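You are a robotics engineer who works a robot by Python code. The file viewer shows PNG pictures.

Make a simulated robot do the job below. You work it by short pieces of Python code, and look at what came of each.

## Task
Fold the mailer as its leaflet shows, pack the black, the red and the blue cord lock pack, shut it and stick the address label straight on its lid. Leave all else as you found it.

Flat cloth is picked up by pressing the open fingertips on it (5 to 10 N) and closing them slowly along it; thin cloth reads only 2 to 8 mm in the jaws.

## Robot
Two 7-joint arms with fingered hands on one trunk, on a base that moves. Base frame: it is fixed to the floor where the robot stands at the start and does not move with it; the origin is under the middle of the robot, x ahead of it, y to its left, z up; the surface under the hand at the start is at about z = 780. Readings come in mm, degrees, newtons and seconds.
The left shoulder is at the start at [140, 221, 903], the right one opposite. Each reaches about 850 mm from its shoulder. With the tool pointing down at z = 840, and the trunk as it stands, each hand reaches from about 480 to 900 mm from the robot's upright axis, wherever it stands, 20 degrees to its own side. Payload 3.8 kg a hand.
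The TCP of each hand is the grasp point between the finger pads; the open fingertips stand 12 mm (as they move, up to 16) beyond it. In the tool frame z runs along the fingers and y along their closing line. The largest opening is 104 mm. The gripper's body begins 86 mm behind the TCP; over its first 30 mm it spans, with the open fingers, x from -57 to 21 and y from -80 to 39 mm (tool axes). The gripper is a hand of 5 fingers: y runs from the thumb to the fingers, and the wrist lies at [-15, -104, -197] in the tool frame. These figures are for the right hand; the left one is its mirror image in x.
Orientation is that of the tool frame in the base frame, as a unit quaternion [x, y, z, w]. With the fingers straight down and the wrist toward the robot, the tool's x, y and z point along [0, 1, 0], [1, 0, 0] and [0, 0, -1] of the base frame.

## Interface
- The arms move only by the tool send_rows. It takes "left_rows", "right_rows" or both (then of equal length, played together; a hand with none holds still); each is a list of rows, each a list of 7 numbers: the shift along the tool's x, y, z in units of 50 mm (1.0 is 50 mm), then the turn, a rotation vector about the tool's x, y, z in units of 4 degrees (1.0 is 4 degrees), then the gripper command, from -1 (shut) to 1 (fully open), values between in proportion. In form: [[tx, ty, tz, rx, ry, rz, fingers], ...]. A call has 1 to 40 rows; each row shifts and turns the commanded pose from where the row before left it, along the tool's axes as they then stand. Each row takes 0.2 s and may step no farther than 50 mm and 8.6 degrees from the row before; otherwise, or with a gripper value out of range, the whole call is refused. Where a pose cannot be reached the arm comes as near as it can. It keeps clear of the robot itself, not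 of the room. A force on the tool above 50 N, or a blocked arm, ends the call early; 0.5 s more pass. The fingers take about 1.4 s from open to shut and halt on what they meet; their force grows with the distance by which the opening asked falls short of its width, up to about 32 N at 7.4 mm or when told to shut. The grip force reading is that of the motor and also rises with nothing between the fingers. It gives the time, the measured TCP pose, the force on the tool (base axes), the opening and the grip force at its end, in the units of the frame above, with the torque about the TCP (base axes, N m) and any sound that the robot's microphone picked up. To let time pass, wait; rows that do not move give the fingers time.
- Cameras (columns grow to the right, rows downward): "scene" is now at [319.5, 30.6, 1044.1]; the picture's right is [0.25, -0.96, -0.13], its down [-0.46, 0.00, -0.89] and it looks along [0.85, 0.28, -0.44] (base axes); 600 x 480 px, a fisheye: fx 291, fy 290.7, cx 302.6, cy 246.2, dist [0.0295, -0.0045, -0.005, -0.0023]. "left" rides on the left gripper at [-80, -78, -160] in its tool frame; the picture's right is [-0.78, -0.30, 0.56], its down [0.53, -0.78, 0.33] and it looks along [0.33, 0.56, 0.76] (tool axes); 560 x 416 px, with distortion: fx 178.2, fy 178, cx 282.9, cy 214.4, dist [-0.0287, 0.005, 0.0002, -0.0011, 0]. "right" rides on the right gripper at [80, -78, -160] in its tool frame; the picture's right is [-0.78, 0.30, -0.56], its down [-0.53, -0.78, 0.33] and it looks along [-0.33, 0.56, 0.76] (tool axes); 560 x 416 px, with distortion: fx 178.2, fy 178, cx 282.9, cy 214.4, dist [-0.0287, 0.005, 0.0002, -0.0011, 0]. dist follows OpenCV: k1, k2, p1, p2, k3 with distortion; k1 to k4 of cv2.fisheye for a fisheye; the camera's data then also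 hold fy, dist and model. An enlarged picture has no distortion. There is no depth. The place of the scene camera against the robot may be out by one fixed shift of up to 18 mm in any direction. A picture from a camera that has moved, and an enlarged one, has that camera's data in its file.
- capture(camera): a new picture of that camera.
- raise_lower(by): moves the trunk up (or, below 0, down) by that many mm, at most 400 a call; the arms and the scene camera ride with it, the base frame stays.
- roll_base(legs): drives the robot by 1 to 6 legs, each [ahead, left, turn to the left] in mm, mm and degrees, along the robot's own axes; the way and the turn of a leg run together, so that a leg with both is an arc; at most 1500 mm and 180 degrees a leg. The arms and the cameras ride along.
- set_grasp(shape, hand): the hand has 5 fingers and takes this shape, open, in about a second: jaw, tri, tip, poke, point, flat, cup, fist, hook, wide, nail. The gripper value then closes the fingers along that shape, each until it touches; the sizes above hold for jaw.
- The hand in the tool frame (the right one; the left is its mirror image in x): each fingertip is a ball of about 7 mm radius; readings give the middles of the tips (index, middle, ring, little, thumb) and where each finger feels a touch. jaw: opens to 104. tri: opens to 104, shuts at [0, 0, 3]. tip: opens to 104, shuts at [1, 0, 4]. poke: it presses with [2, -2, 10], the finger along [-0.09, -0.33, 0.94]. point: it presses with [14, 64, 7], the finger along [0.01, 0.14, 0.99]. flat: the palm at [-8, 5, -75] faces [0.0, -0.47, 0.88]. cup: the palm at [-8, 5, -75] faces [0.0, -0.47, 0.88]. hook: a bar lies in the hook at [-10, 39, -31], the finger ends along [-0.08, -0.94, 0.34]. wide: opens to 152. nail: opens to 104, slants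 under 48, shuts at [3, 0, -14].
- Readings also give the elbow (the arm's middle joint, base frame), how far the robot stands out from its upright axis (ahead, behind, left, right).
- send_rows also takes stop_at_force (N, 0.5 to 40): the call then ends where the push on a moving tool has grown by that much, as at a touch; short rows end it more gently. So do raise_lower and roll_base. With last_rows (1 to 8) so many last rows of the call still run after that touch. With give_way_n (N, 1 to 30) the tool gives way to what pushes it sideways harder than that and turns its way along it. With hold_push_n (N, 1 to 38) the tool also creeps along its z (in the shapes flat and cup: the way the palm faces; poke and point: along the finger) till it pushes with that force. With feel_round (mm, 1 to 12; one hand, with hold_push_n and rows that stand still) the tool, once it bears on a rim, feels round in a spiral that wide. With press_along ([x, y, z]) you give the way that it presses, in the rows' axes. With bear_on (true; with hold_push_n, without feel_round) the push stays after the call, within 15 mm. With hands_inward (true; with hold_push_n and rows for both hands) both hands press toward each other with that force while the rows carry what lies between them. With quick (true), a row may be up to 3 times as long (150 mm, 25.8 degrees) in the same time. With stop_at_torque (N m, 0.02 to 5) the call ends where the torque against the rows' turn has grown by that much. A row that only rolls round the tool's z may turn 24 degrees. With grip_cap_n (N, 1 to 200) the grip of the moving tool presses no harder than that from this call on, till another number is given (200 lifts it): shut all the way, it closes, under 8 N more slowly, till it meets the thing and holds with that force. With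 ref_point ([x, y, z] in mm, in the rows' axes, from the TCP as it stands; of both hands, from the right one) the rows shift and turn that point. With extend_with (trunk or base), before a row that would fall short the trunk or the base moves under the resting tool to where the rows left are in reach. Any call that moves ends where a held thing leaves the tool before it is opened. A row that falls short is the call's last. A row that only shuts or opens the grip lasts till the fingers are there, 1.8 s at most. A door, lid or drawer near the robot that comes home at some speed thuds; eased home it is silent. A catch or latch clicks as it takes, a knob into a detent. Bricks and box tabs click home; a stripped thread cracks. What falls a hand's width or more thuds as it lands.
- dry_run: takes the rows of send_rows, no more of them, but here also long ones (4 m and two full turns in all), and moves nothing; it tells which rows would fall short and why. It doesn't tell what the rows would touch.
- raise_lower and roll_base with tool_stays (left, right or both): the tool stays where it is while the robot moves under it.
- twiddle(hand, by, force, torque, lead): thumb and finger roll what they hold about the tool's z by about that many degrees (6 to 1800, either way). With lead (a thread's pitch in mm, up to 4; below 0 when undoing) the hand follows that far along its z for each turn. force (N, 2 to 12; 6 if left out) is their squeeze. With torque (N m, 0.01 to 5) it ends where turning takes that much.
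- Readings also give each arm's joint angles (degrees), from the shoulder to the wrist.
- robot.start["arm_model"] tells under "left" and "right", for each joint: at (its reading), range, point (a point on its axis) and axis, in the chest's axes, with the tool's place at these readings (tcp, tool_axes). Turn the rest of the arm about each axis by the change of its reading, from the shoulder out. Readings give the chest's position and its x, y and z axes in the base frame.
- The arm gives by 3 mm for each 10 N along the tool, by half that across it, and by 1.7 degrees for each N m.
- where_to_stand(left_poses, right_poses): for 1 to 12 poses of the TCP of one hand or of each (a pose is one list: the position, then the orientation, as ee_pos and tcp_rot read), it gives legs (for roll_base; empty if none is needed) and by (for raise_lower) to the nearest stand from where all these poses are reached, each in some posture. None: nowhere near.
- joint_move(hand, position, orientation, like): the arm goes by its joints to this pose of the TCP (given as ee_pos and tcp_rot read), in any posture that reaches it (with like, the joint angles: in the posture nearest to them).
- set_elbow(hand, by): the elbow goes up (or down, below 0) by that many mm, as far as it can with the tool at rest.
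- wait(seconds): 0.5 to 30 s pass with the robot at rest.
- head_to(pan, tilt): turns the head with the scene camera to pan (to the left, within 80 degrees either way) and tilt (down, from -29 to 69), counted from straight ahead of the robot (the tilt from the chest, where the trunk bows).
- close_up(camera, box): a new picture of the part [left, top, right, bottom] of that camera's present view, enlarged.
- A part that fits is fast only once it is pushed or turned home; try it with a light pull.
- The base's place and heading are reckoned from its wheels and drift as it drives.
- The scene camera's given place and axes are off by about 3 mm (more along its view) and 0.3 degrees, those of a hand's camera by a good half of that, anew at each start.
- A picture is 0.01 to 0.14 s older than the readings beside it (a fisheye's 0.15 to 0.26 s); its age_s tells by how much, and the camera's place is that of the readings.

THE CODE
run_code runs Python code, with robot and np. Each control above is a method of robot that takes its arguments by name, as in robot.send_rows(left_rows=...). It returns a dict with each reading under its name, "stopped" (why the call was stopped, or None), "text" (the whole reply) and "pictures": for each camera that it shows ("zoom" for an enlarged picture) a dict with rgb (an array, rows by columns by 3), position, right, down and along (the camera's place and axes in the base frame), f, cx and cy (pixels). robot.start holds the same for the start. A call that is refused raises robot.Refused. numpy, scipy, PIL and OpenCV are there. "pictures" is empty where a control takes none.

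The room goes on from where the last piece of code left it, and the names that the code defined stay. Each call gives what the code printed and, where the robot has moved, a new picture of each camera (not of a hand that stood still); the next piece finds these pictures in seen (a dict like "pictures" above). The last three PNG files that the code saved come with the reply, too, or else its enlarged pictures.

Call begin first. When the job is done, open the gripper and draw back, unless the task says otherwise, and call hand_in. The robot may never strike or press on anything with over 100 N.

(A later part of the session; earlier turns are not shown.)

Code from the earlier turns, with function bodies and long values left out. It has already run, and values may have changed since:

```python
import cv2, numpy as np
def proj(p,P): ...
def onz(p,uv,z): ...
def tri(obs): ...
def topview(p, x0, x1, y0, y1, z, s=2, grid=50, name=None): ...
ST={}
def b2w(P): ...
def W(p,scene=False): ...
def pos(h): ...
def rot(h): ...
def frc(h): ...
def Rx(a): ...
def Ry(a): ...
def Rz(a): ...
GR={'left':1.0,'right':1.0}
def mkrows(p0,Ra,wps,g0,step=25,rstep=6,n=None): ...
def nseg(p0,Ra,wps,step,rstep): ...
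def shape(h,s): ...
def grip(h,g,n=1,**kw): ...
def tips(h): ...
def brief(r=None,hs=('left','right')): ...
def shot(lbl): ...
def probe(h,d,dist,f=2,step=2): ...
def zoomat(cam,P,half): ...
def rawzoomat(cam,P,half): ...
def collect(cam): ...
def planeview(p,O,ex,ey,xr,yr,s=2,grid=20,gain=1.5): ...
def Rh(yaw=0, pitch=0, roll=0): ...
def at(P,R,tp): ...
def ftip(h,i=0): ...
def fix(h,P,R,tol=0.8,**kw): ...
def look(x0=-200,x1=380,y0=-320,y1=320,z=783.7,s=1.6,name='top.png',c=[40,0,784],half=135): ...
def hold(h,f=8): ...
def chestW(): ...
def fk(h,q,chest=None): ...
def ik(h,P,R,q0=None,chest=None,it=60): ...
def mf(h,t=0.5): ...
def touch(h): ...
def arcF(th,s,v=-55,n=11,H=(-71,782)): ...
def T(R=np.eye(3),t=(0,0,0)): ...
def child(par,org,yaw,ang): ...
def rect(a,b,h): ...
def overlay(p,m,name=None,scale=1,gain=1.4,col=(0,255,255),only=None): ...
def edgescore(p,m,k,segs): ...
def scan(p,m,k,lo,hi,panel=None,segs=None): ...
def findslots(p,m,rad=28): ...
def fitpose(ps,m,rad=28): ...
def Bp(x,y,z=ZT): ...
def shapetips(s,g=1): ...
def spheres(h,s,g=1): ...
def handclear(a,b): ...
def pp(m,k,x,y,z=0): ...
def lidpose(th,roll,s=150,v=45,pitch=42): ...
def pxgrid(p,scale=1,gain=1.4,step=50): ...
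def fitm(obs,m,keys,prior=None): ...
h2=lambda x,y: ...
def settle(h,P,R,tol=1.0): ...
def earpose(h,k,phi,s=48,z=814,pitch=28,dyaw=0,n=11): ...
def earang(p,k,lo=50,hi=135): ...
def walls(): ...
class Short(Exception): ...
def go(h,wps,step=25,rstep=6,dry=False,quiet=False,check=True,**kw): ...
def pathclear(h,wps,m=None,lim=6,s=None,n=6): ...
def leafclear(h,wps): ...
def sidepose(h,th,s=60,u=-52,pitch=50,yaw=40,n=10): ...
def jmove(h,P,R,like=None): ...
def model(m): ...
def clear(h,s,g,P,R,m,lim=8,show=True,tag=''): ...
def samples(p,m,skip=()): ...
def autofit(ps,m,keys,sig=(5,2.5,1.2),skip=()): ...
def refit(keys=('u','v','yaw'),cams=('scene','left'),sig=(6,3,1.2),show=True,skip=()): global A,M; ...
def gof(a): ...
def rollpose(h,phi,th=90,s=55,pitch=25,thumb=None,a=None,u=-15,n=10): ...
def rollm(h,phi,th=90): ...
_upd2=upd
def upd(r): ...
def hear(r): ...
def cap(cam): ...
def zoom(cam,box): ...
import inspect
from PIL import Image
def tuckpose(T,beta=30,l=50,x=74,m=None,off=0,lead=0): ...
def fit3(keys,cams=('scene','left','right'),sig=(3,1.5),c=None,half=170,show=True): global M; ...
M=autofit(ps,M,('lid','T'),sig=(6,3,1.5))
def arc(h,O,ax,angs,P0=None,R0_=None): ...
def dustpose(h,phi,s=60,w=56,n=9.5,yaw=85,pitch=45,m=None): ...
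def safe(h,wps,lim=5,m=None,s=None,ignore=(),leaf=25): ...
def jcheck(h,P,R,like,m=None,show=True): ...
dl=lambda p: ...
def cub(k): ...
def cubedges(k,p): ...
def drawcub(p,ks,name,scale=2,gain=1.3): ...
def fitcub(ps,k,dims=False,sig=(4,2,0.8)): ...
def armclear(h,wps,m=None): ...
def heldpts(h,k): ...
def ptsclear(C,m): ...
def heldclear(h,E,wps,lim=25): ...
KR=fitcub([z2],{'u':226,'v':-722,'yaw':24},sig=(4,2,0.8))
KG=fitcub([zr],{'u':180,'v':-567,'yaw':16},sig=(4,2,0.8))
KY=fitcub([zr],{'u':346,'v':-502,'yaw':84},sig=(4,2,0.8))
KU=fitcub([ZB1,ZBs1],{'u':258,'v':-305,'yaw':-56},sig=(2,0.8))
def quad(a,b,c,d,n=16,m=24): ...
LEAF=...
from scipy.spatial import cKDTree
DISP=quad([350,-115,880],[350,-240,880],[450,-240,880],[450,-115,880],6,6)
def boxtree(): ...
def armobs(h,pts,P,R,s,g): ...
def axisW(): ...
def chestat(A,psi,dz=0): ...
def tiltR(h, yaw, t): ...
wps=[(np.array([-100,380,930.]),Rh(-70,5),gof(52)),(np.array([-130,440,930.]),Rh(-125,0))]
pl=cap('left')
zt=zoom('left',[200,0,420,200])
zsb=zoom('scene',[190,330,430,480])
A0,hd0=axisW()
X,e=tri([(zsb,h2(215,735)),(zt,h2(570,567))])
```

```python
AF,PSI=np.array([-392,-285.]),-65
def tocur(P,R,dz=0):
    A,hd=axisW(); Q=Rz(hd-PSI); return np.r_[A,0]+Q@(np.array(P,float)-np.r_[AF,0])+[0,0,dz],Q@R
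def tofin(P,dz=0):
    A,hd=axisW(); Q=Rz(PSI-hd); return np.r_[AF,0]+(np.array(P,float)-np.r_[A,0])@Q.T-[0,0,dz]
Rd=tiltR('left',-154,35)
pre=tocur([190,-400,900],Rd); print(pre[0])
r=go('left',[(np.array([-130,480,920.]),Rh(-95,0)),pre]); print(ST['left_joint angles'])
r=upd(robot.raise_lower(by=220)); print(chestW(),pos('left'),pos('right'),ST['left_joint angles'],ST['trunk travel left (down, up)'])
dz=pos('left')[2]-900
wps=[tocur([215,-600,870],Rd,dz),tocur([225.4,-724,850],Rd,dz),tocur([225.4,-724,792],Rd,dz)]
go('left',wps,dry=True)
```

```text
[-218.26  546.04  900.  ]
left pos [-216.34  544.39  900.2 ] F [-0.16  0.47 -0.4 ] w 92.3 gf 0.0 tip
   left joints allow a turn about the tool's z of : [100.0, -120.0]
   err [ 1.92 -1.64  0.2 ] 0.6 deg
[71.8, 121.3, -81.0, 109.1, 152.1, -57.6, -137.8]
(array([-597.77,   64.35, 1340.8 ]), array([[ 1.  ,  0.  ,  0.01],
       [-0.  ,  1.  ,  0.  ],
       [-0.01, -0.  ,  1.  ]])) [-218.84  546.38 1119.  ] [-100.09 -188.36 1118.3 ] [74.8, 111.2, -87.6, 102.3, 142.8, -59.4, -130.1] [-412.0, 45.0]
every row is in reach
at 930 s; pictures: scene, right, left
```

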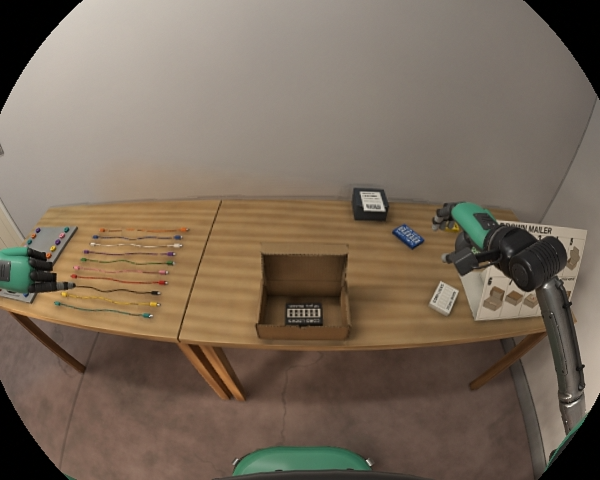

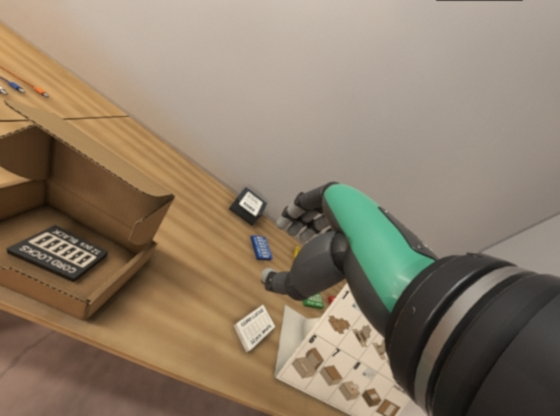

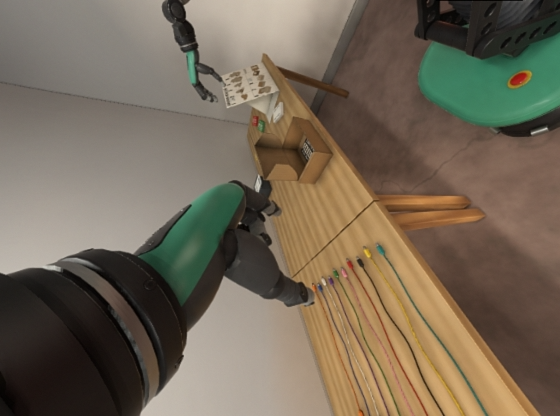

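```python
def realarm(h,f=lambda P:P,R=None):
    p,Rr,pts,_=fk(h,ST[h+'_joint angles']); pts=f(pts); 
    o=armobs(h,pts,f(pos(h)),rot(h) if R is None else R,ST[h+'_shape'],GR[h]); print('  ',f(pos(h)).round(),'elbow',pts[3].round(),o,ST[h+'_joint angles']); return o
realarm('left',lambda P:tofin(P,dz),Rd)
for w in wps+[wps[1],wps[0],tocur([190,-400,900],Rd,dz)]:
    r=go('left',[w],quiet=True,step=30); realarm('left',lambda P:tofin(P,dz),Rd)
print(b2w(ST['left_elbow']),b2w(ST['right_elbow']),ST['stands out'])
```

```text
[ 190. -399.  900.] elbow [  36.  -14. 1144.] {'leaf': 114, 'box': 76, 'disp': 168, 'wall': 184, 'z': 251} [74.8, 111.2, -87.6, 102.3, 142.8, -59.4, -130.1]
   [ 217. -599.  872.] elbow [ 102. -182. 1094.] {'leaf': 109, 'box': 133, 'disp': 208, 'wall': 157, 'z': 223} [73.5, 73.9, -81.5, 73.7, 133.9, -56.2, -119.2]
   [ 225. -725.  848.] elbow [  62. -342. 1073.] {'leaf': 31, 'box': 196, 'disp': 293, 'wall': 149, 'z': 199} [77.4, 40.8, -83.2, 30.3, 135.2, -62.8, -127.7]
Traceback (most recent call last):
  File "code137", line 6, in <module>
    r=go('left',[w],quiet=True,step=30); realarm('left',lambda P:tofin(P,dz),Rd)
  File "code57", line 9, in go
    if not ok: raise Short(r['text'].split('\n')[0])
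               ^^^^^^^^^^^^^^^^^^^^^^^^^^^^^^^^^^^^^
Short: left hand would fall short: row 2 (row 2: the arm is stretched; short by 9.0 mm and 0.0 degrees; the last pose is in reach with the trunk moved by -50.0 mm; with extend_with the robot looks for a place from which the rows are in reach)
at 933 s; pictures: scene, left
```

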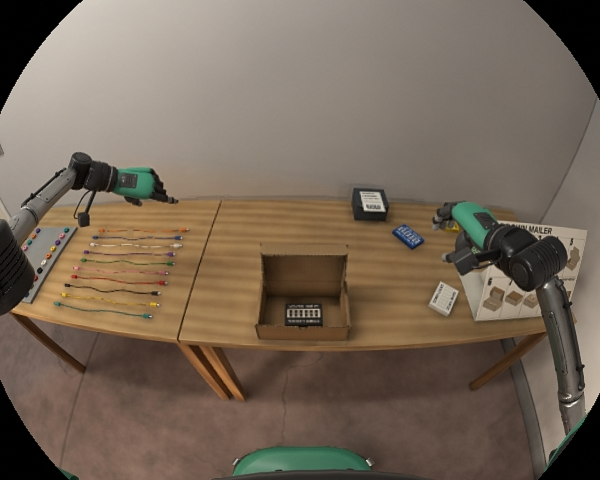

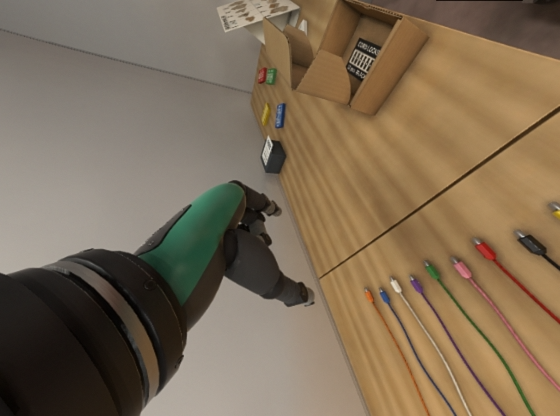

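```python
r=go('left',[tocur([215,-600,880],Rd,dz),tocur([190,-390,910],Rd,dz)],step=30)
print(b2w(ST['left_elbow']),b2w(ST['right_elbow']),ST['stands out'])
A,hd=axisW()
r=upd(robot.roll_base(legs=[[0,0,PSI-hd]])); print(r['stopped'],axisW())
A,hd=axisW(); d=(Rz(-hd)@np.r_[AF-A,0])[:2]; print(d)
r=upd(robot.roll_base(legs=[[float(d[0]),float(d[1]),0]])); print(r['stopped'],axisW(),pos('left'),pos('right'))
r=upd(robot.head_to(pan=30,tilt=50))
```

```text
left pos [-225.96  550.96 1131.  ] F [ 0.25 -0.19 -0.6 ] w 92.3 gf 0.1 tip
   left joints allow a turn about the tool's z of : [100.0, -130.0]
   err [1.41 0.83 2.  ] 0.4 deg
[-642.94  565.64 1366.  ] [-547.43 -332.74 1103.3 ] [518.0, 361.0, 651.0, 468.0]
None (array([-569.81,   63.16]), -65.0)
[390.69  14.01]
None (array([-399.63, -275.25]), -65.6) [ 183.72 -383.52 1132.2 ] [-436.81 -804.9  1120.7 ]
at 944 s; pictures: scene, right, left
```

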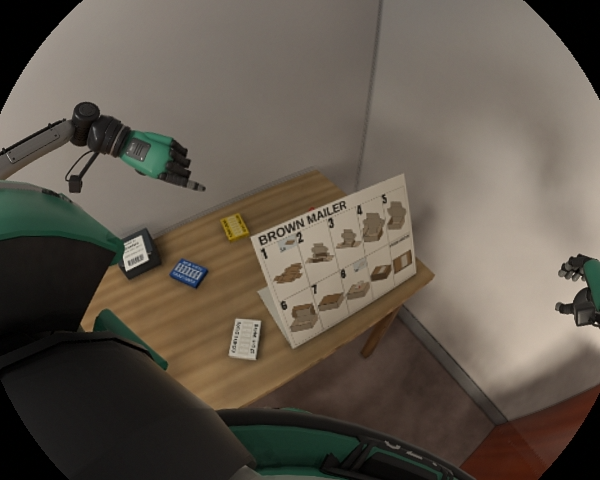

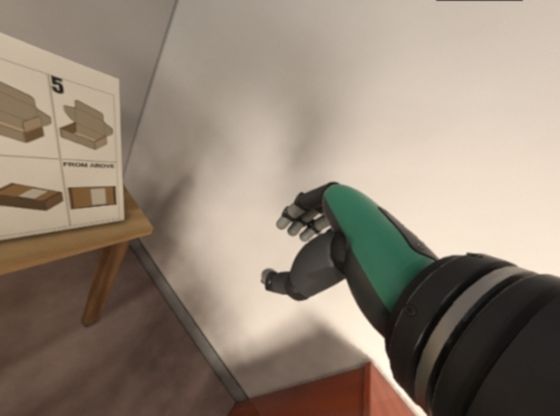

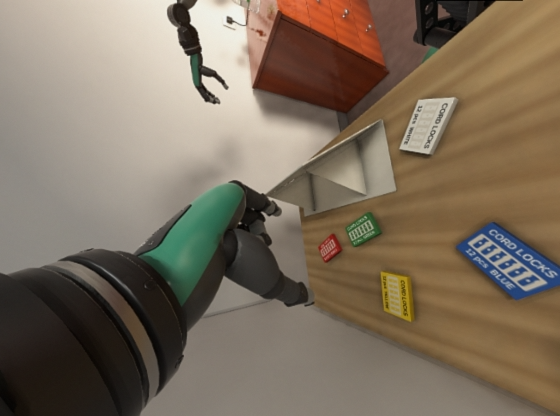

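```python
zl=zoomat('left',[230,-600,790],110)
KR2=fitcub([zl],KR,sig=(6,3,1)); KG2=fitcub([zl],KG,sig=(6,3,1)); KY2=fitcub([zl],KY,sig=(6,3,1))
drawcub(zl,[KR2,KG2,KY2],'a.png',2,1.1)
zb=zoomat('scene',[262,-308,790],50); KU2=fitcub([zb],KU,sig=(6,3,1))
ps_=cap('scene'); print(proj(ps_,np.array([[61,-446,1045],[39,-863,1044],[-84,-440,782]])))
ZF=zoomat('scene',[-60,-770,850],50); Image.fromarray(pxgrid(ZF,2,1.3)).save('b.png')
ZF2=zoomat('right',[-65,-810,850],50); Image.fromarray(pxgrid(ZF2,2,1.1)).save('c.png')
```

```text
{'u': 200.9, 'v': -732.4, 'yaw': 23.4, 'd': [64.5, 99.0, 17.0]} 0.08
{'u': 160.6, 'v': -576.4, 'yaw': 17.1, 'd': [64.5, 99.0, 17.0]} 0.108
{'u': 355.6, 'v': -519.2, 'yaw': 80.9, 'd': [64.5, 99.0, 17.0]} 0.063
{'u': 294.0, 'v': -303.6, 'yaw': -55.2, 'd': [64.5, 99.0, 17.0]} 0.103
[[235.68 237.51]
 [390.18 171.34]
 [282.06 346.53]]
at 944 s; pictures: a.png, b.png, c.png
```

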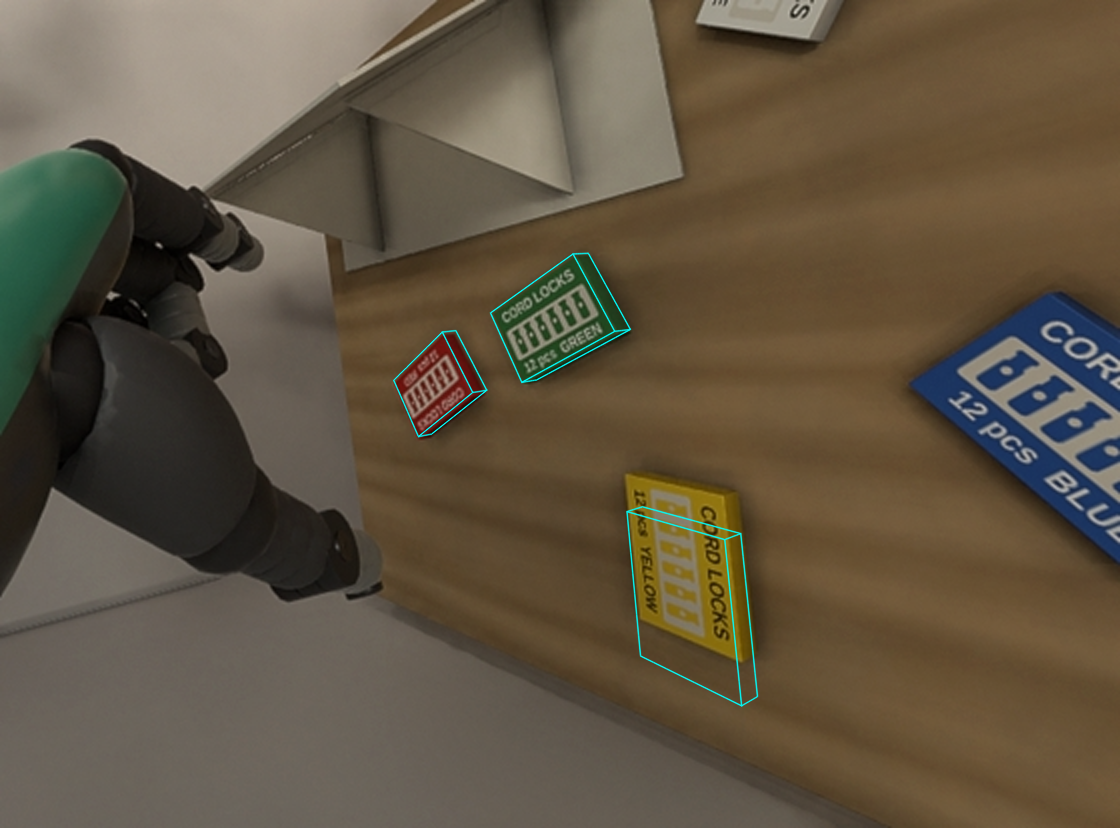

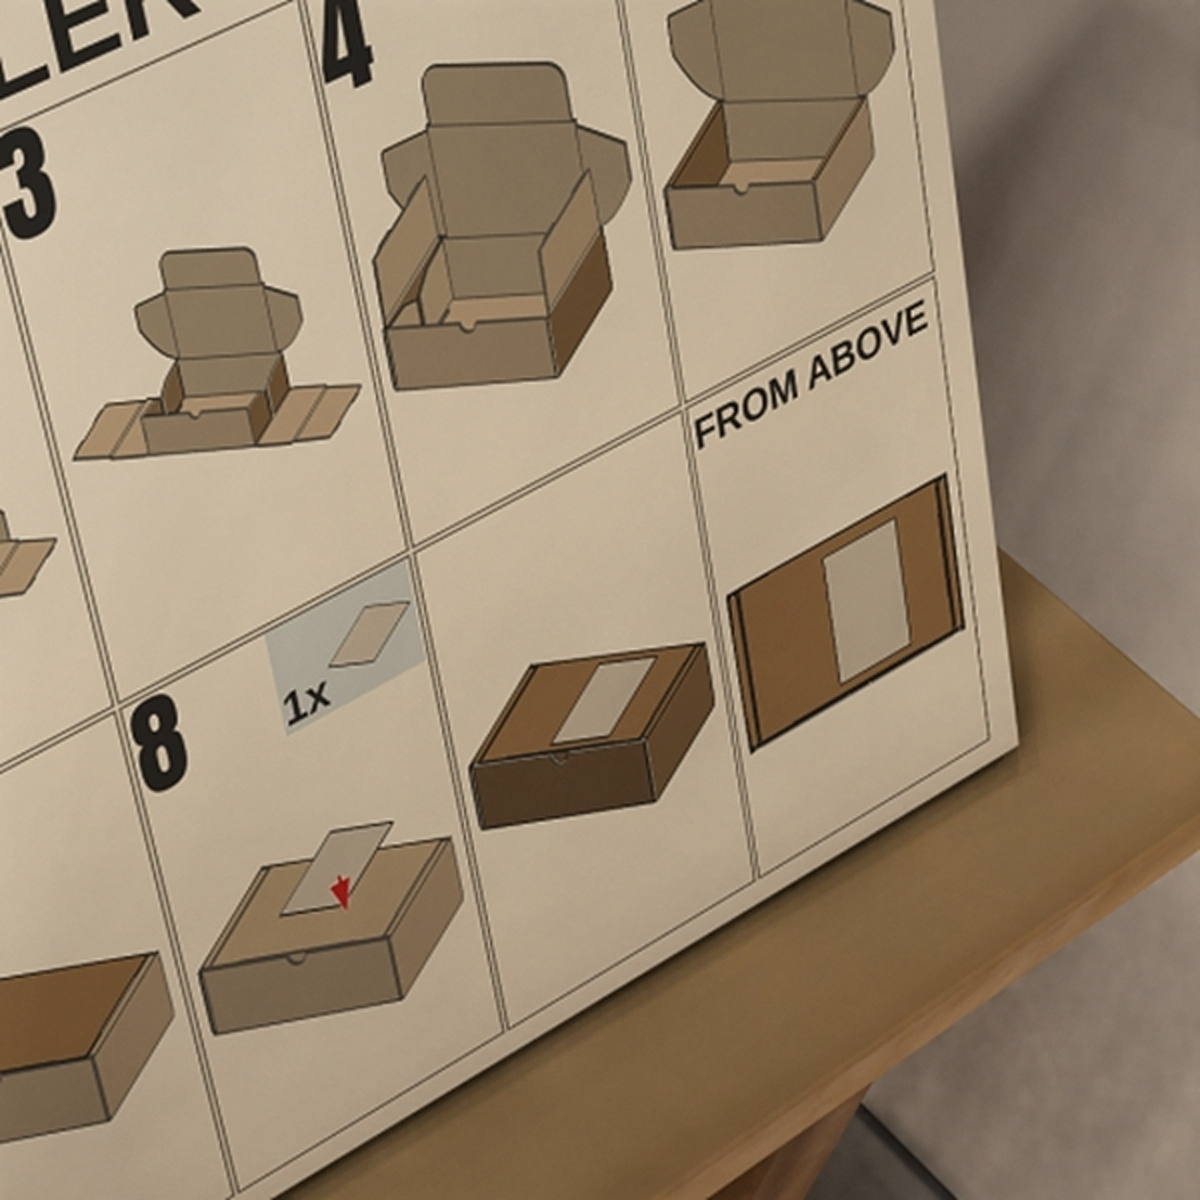

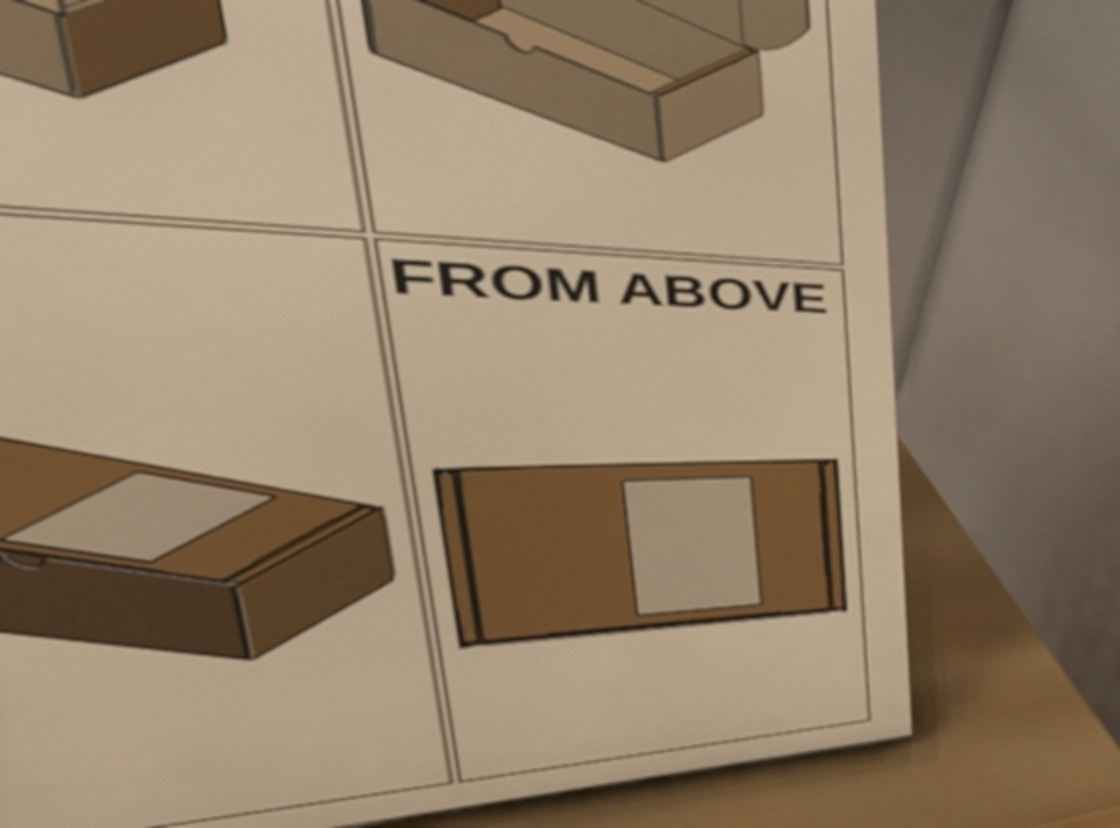

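```python
f1=onz(zl,h2(683,177),782)[0]; f2=onz(zl,h2(346,270),782)[0]; print(f1,f2)
KY2=fitcub([zl],{**KY,'u':330,'v':-519},sig=(3,1))
src=np.array([[98.5,-450.3],[78.2,-871.2],[KR['u'],KR['v']],[KG['u'],KG['v']],[KY['u'],KY['v']]]); dst=np.array([f1[:2],f2[:2],[KR2['u'],KR2['v']],[KG2['u'],KG2['v']],[KY2['u'],KY2['v']]])
a=src-src.mean(0); b=dst-dst.mean(0); th=np.degrees(np.arctan2((a[:,0]*b[:,1]-a[:,1]*b[:,0]).sum(),(a*b).sum())); print(th,dst-src)
drift=lambda P:(np.array(P,float)-np.r_[src.mean(0),0])@Rz(th).T+np.r_[dst.mean(0),0]
LT=cKDTree(drift(LEAF)); DT=cKDTree(drift(np.vstack([DISP,DISP-[0,0,40],DISP-[0,0,80]]))); BT=cKDTree(drift(boxtree().data))
Rd=tiltR('left',KR2['yaw']-180,35)
r=go('left',[(np.array([205,-530,1135.]),Rd)]); realarm('left')
r=upd(robot.raise_lower(by=-130)); realarm('left')
```

```text
[  84.74 -455.11  782.  ] [  51.99 -870.2   782.  ]
{'u': 332.0, 'v': -515.8, 'yaw': 81.5, 'd': [64.5, 99.0, 17.0]} 0.097
-1.7841074124627068 [[-13.76  -4.81]
 [-26.21   1.  ]
 [-24.49  -8.43]
 [-17.12 -11.6 ]
 [-16.58  -9.52]]
left pos [ 202.46 -529.93 1135.  ] F [-0.03 -0.41 -0.1 ] w 92.3 gf 0.1 tip
   left joints allow a turn about the tool's z of : [100.0, -90.0]
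   err [-2.54  0.07  0.  ] 0.4 deg
   [ 202. -530. 1135.] elbow [  89. -116. 1336.] {'leaf': 138, 'box': 289, 'disp': 358, 'wall': 165, 'z': 487} [75.5, 86.3, -80.1, 84.9, 134.6, -61.1, -118.6]
   [ 204. -530. 1008.] elbow [  93. -116. 1208.] {'leaf': 102, 'box': 178, 'disp': 246, 'wall': 163, 'z': 358} [49.3, 90.6, -50.1, 89.1, 135.8, -60.7, -118.9]
at 948 s; pictures: scene, right, left
```

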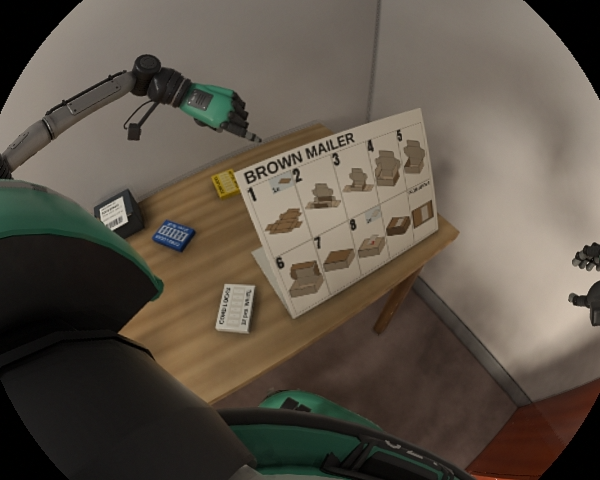

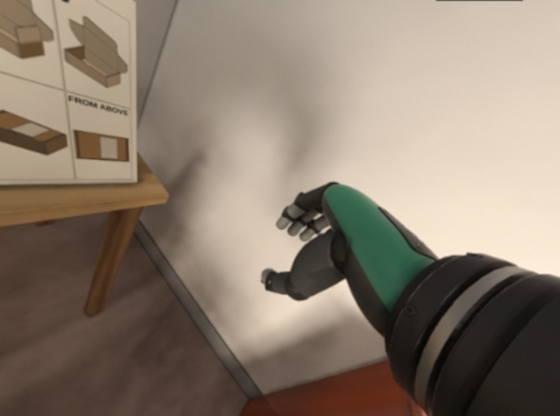

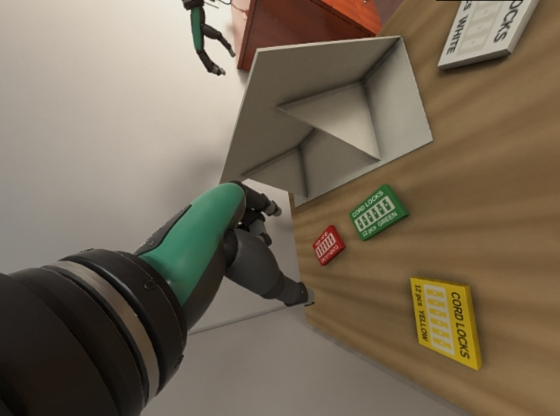

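```python
r=upd(robot.raise_lower(by=-100)); print(r['stopped']); realarm('left')
Pr=np.array([KR2['u'],KR2['v'],792.])
for P in ([205,-610,890],Pr+[-8,20,70]):
    r=go('left',[(np.array(P,float),Rd)],quiet=True); o=realarm('left')
    if o['leaf']<35: break
zl=zoomat('left',Pr,80); KR2=fitcub([zl],KR2,sig=(3,1)); drawcub(zl,[KR2],'a.png',2,1.1)
print(tips('left'))
```

```text
None
   [ 204. -530.  909.] elbow [  92. -119. 1139.] {'leaf': 105, 'box': 120, 'disp': 174, 'wall': 164, 'z': 259} [46.9, 100.2, -46.7, 96.0, 145.0, -56.7, -123.8]
   [ 204. -612.  888.] elbow [ 112. -182. 1061.] {'leaf': 120, 'box': 122, 'disp': 211, 'wall': 163, 'z': 216} [51.3, 79.3, -39.7, 85.9, 123.8, -61.8, -111.1]
   [ 193. -710.  861.] elbow [ 105. -283. 1013.] {'leaf': 88, 'box': 184, 'disp': 209, 'wall': 175, 'z': 168} [63.9, 57.4, -43.6, 69.5, 107.0, -65.7, -107.1]
{'u': 204.1, 'v': -735.7, 'yaw': 23.7, 'd': [64.5, 99.0, 17.0]} 0.203
[[ 146.97 -732.56  858.15]
 [ 189.12 -691.02  904.91]
 [ 194.96 -695.95  921.01]
 [ 197.45 -701.64  932.76]
 [ 242.81 -690.43  859.15]]
at 953 s; pictures: scene, right, left, a.png
```

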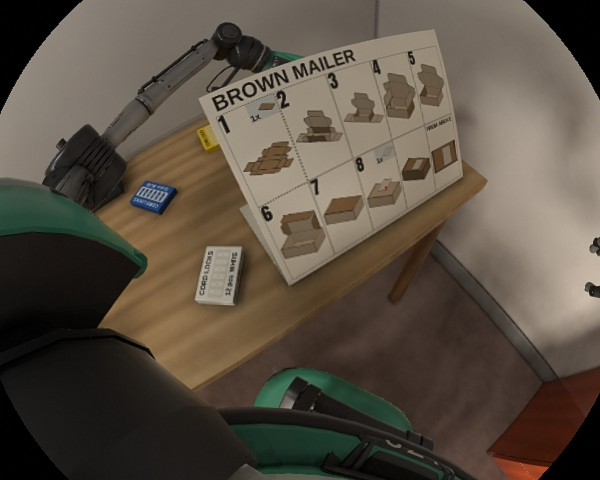

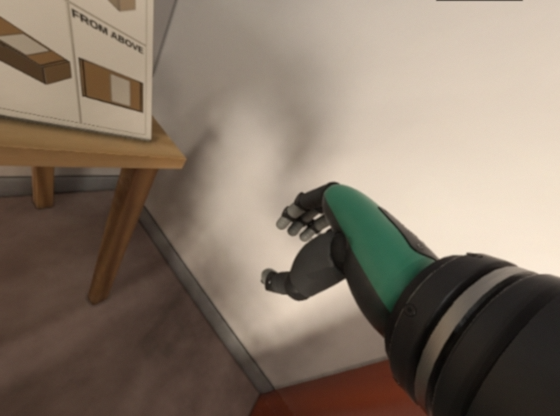

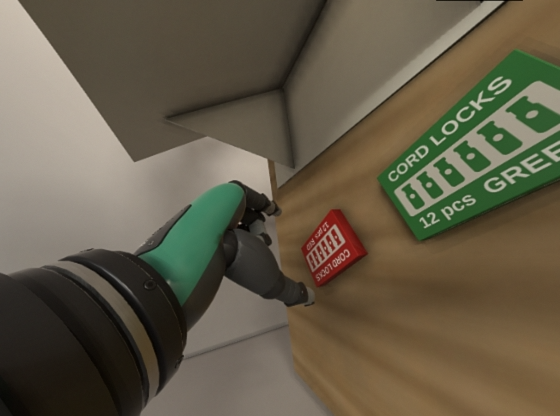

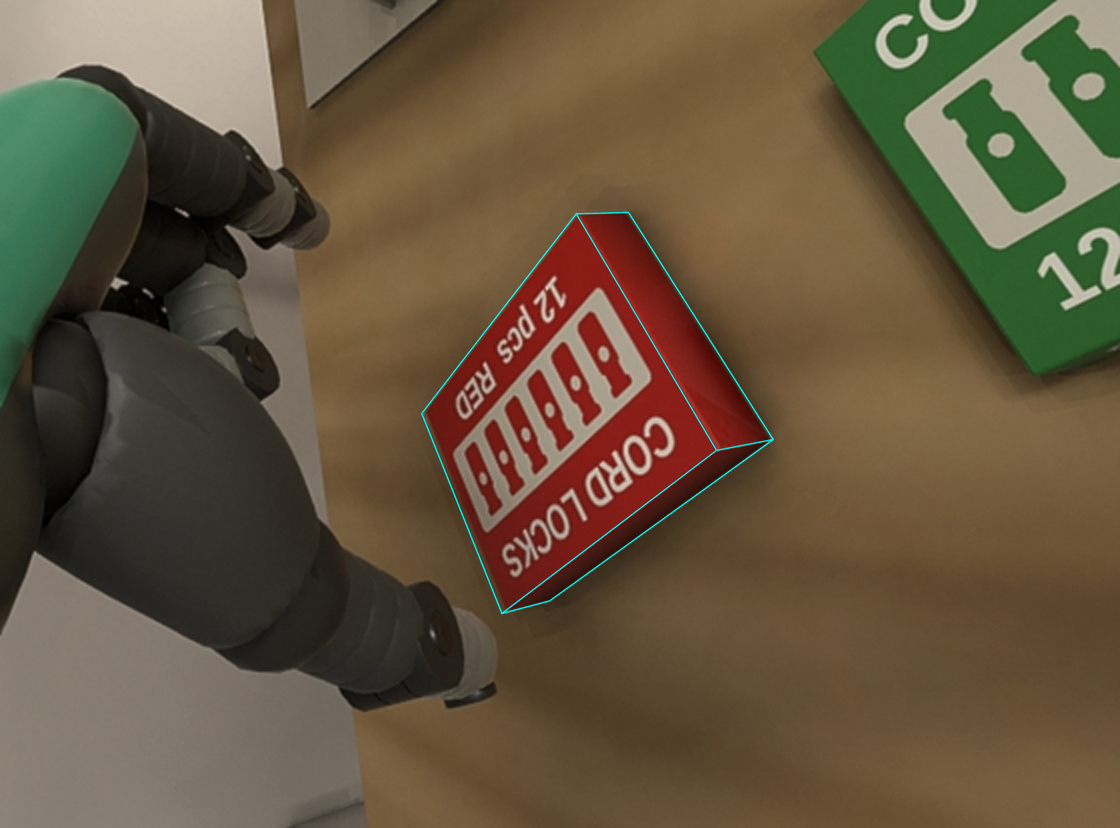

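```python
Pg=np.array([203.5,-734.5,789.5])-Rd[:,2]*3.3
r=go('left',[(Pg+[0,0,28],Rd)],step=15); settle('left',Pg+[0,0,28],Rd); realarm('left')
r=go('left',[(Pg,Rd)],step=6,stop_at_force=2.5); realarm('left')
zl=zoomat('left',Pr,80); KR2=fitcub([zl],KR2,sig=(2,1)); drawcub(zl,[KR2],'a.png',2,1.1)
print((tips('left')[[0,4]]-[KR2['u'],KR2['v'],780])@Rz(KR2['yaw']))
```

```text
left pos [ 204.42 -733.45  820.6 ] F [-0.85  0.28 -0.7 ] w 92.3 gf 0.1 tip
   left joints allow a turn about the tool's z of : [90.0, -60.0]
   err [ 1.67 -0.69  0.4 ] 0.3 deg
   [ 203. -733.  822.] elbow [  96. -311.  999.] {'leaf': 81, 'box': 195, 'disp': 215, 'wall': 166, 'z': 154} [65.5, 51.6, -46.4, 60.0, 107.4, -63.5, -113.2]
left pos [ 203.09 -731.43  790.5 ] F [-1.33 -0.19  0.3 ] w 92.3 gf 0.1 tip
   left joints allow a turn about the tool's z of : [90.0, -60.0]
   err [ 0.34  1.34 -1.7 ] 0.1 deg
   [ 203. -731.  790.] elbow [  90. -317.  989.] {'leaf': 81, 'box': 197, 'disp': 217, 'wall': 165, 'z': 142} [63.7, 49.3, -46.0, 56.2, 107.4, -62.9, -117.0]
{'u': 203.6, 'v': -736.1, 'yaw': 23.4, 'd': [64.5, 99.0, 17.0]} 0.154
[[-50.13   2.13   7.72]
 [ 54.57   2.8    8.38]]
at 956 s; pictures: scene, left, a.png
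```

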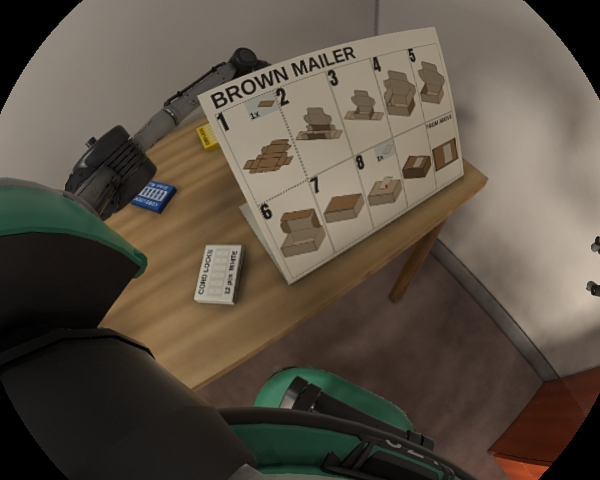

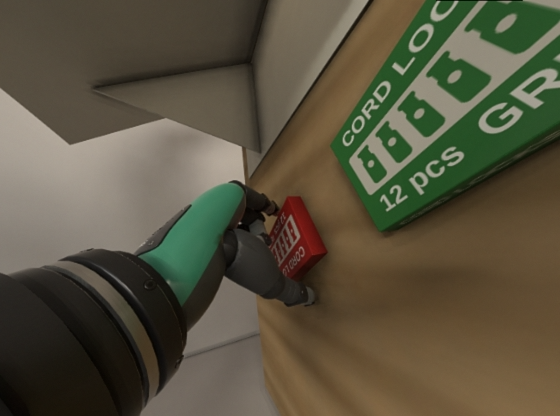

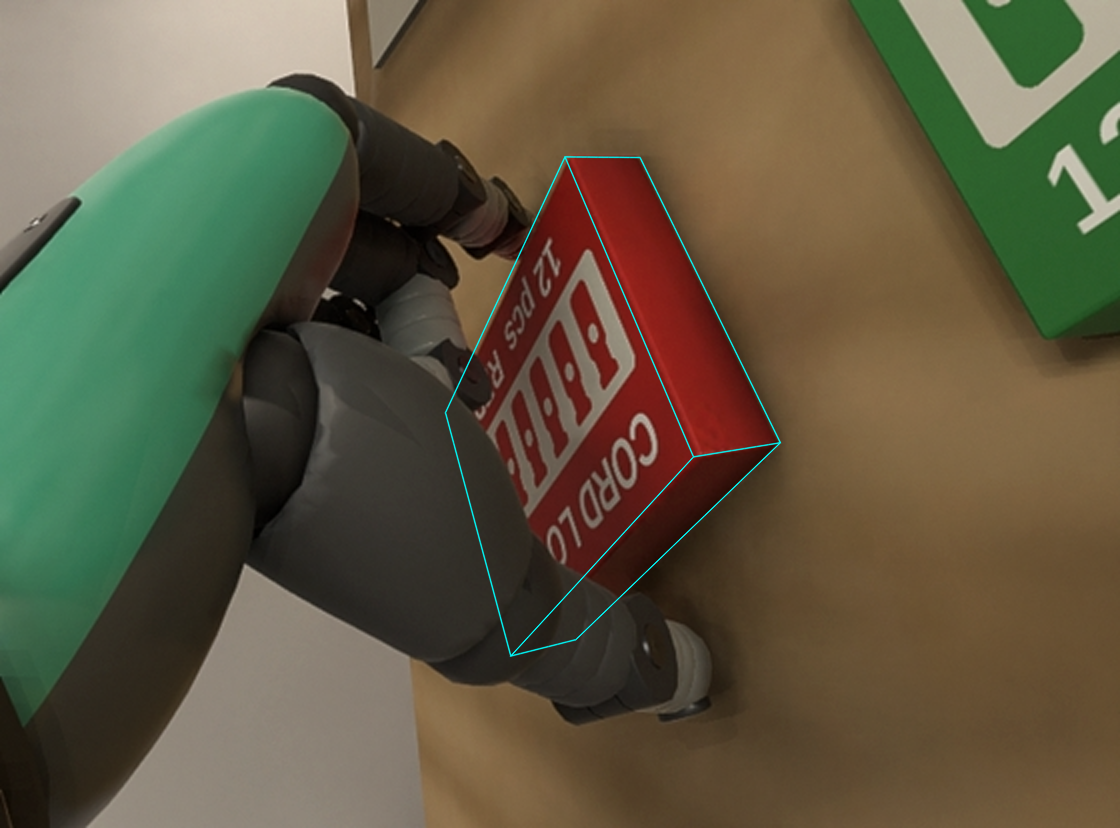

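```python
r=go('left',[(pos('left')+Rz(23.5)@[-1.5,-1.5,1.2],None)],quiet=True)
r=grip('left',-1,8,grip_cap_n=14); brief(r,('left',)); print((tips('left')[[0,4]]-[KR2['u'],KR2['v'],780])@Rz(KR2['yaw']))
Pgr=pos('left').copy()
r=go('left',[(pos('left')+[0,0,45],None)],step=8)
zl=zoomat('left',pos('left'),80); k=fitcub([zl],{**KR2,'z':780+pos('left')[2]-Pgr[2]},sig=(2,1)); drawcub(zl,[k],'a.png',2,1.1)
EH=heldpts('left',k); offH=rot('left').T@(np.array([k['u'],k['v'],k['z']])-pos('left')); print(offH)
```

```text
left pos [ 201.61 -733.36  792.7 ] F [-0.25 -0.76  1.4 ] w 60.1 gf 14.2 tip
   left_mean force : [0.07, 0.05, 0.41]
   left_touch : [[-0.4, 32.7, 3.9], None, None, None, [-1.1, -32.1, 3.7]]
   right_mean force : [0.03, -0.05, 0.05]
   left joints allow a turn about the tool's z of : [90.0, -60.0]
[[-39.44   0.7    9.39]
 [ 36.15   2.11  10.21]]
left pos [ 202.3 -733.8  837.1] F [-0.25 -0.44  0.6 ] w 60.1 gf 14.1 tip
   left_touch : [[-1.3, 34.5, 4.9], None, None, None, [-0.4, -31.8, 3.3]]
   left joints allow a turn about the tool's z of : [90.0, -50.0]
   err [ 0.7  -0.44 -0.6 ] 0.0 deg
{'u': 203.4, 'v': -735.7, 'yaw': 25.4, 'd': [64.5, 99.0, 17.0], 'z': 824.4} 0.134
[-5.48 -0.25 11.67]
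at 961 s; pictures: scene, left, a.png
```

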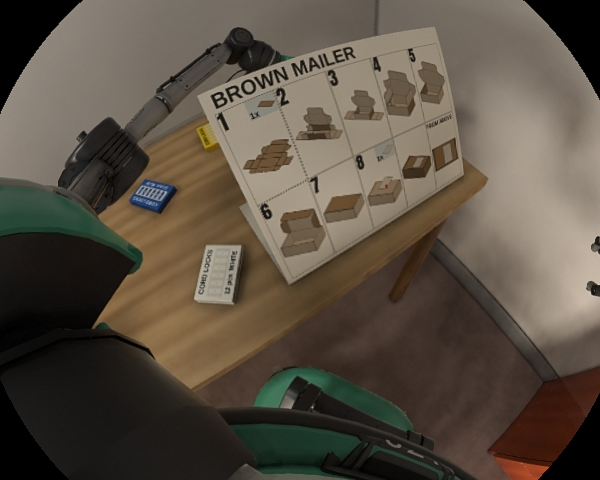

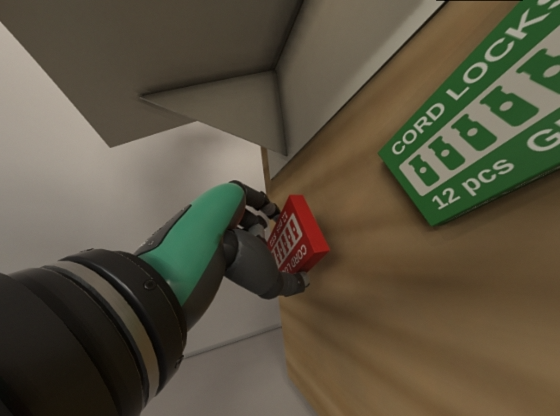

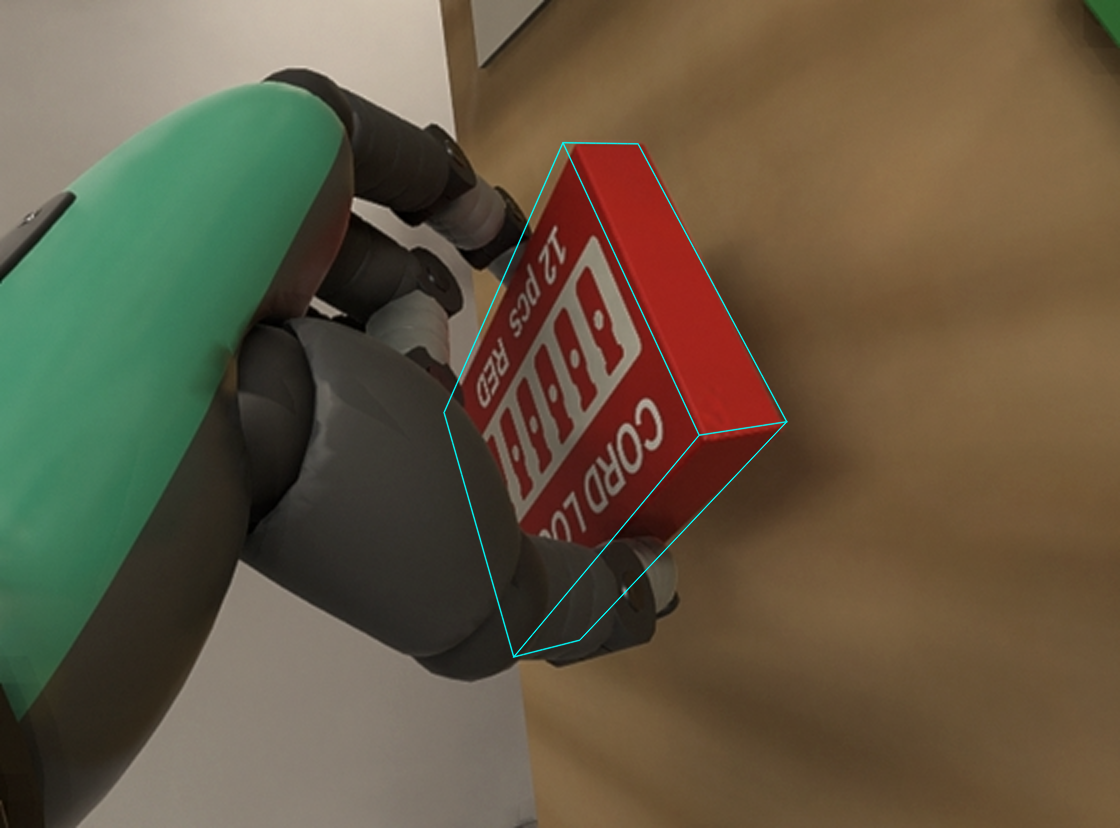

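```python
for P in ([200,-700,865],[204,-612,888],[204,-530,909]):
    r=go('left',[(np.array(P,float),Rd)],quiet=True,step=18); o=realarm('left')
r=upd(robot.raise_lower(by=230)); print(r['stopped']); realarm('left')
r=go('left',[(np.array([185,-390,1145.]),Rd)],step=18); realarm('left'); print(touch('left'))
r=upd(robot.head_to(pan=0,tilt=45))
r=upd(robot.roll_base(legs=[[-380,-14,0]])); print(r['stopped'],axisW())
if not r['stopped']:
    r=upd(robot.roll_base(legs=[[0,0,65.6]])); print(r['stopped'],axisW(),pos('left'),pos('right'),touch('left'))
```

```text
[ 200. -699.  866.] elbow [ 108. -271. 1017.] {'leaf': 96, 'box': 179, 'disp': 207, 'wall': 168, 'z': 172} [63.6, 60.0, -44.2, 71.0, 109.3, -65.4, -107.6]
   [ 204. -615.  887.] elbow [ 113. -186. 1055.] {'leaf': 121, 'box': 122, 'disp': 209, 'wall': 163, 'z': 210} [50.3, 78.3, -37.8, 85.6, 122.5, -62.5, -110.7]
   [ 204. -528.  910.] elbow [  91. -119. 1140.] {'leaf': 124, 'box': 121, 'disp': 172, 'wall': 163, 'z': 259} [46.0, 101.4, -45.9, 96.4, 146.8, -56.7, -124.9]
None
   [ 205. -529. 1136.] elbow [  88. -114. 1319.] {'leaf': 167, 'box': 273, 'disp': 356, 'wall': 162, 'z': 474} [33.8, 84.6, -34.8, 84.7, 130.2, -63.7, -116.7]
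left pos [ 182.96 -390.54 1146.2 ] F [-0.03  0.54 -0.7 ] w 59.0 gf 14.7 tip
   left_touch : [[-0.6, 33.3, 4.0], None, None, None, [-0.1, -31.6, 2.7]]
   left joints allow a turn about the tool's z of : [90.0, -130.0]
   err [-2.04 -0.54  1.2 ] 0.1 deg
   [ 183. -391. 1146.] elbow [  31.  -18. 1413.] {'leaf': 164, 'box': 320, 'disp': 325, 'wall': 185, 'z': 498} [49.9, 114.4, -67.9, 101.7, 155.2, -59.7, -137.5]
[[153.1, -405.4, 1142.5], None, None, None, [212.6, -379.3, 1144.0]]
None (array([-575.28,   68.88]), -65.0)
None (array([-576.05,   75.46]), 3.3000000000000007) [-256.05  576.15 1147.6 ] [ -89.42 -151.55 1115.7 ] [[-252.0, 542.3, 1144.1], None, None, None, [-255.6, 607.5, 1145.4]]
at 978 s; pictures: scene, right, left
```

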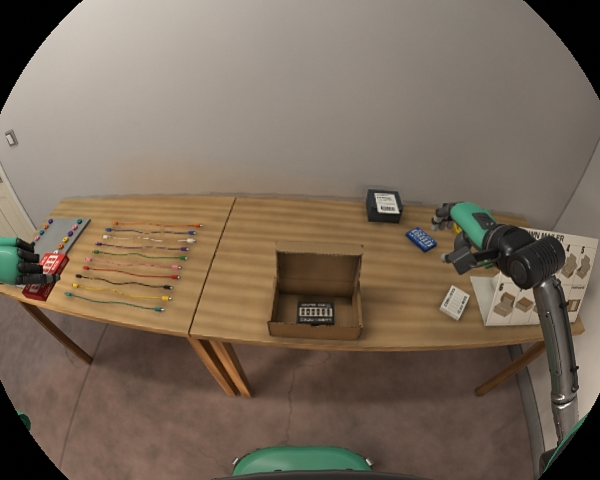

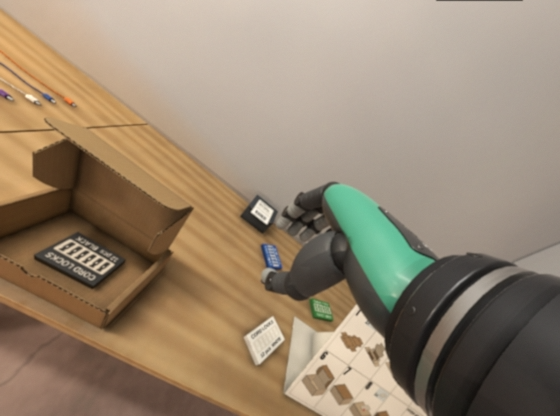

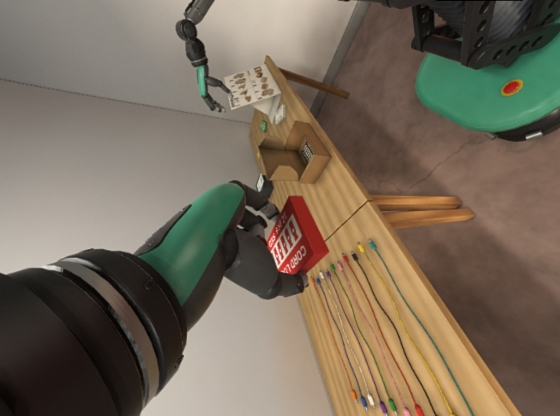

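```python
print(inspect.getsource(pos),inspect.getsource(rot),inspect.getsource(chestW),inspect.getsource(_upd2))
r=upd(robot.raise_lower(by=-225)); print(r['stopped'],pos('left'),pos('right'),axisW())
ps_=cap('scene')
zq=zoomat('scene',[0,-100,850],230); overlay(zq,M,'a.png',2)
topview(ps_,-200,500,-800,700,780,0.9,100,'b.png')
```

```text
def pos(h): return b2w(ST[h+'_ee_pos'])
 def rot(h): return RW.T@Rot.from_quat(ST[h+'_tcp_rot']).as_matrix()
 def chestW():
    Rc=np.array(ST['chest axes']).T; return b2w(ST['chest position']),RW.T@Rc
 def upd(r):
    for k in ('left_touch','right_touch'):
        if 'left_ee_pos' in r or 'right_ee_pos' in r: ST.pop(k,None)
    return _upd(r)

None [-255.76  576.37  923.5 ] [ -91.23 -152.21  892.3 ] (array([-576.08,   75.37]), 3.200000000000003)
at 981 s; pictures: scene, right, left, a.png, b.png
```

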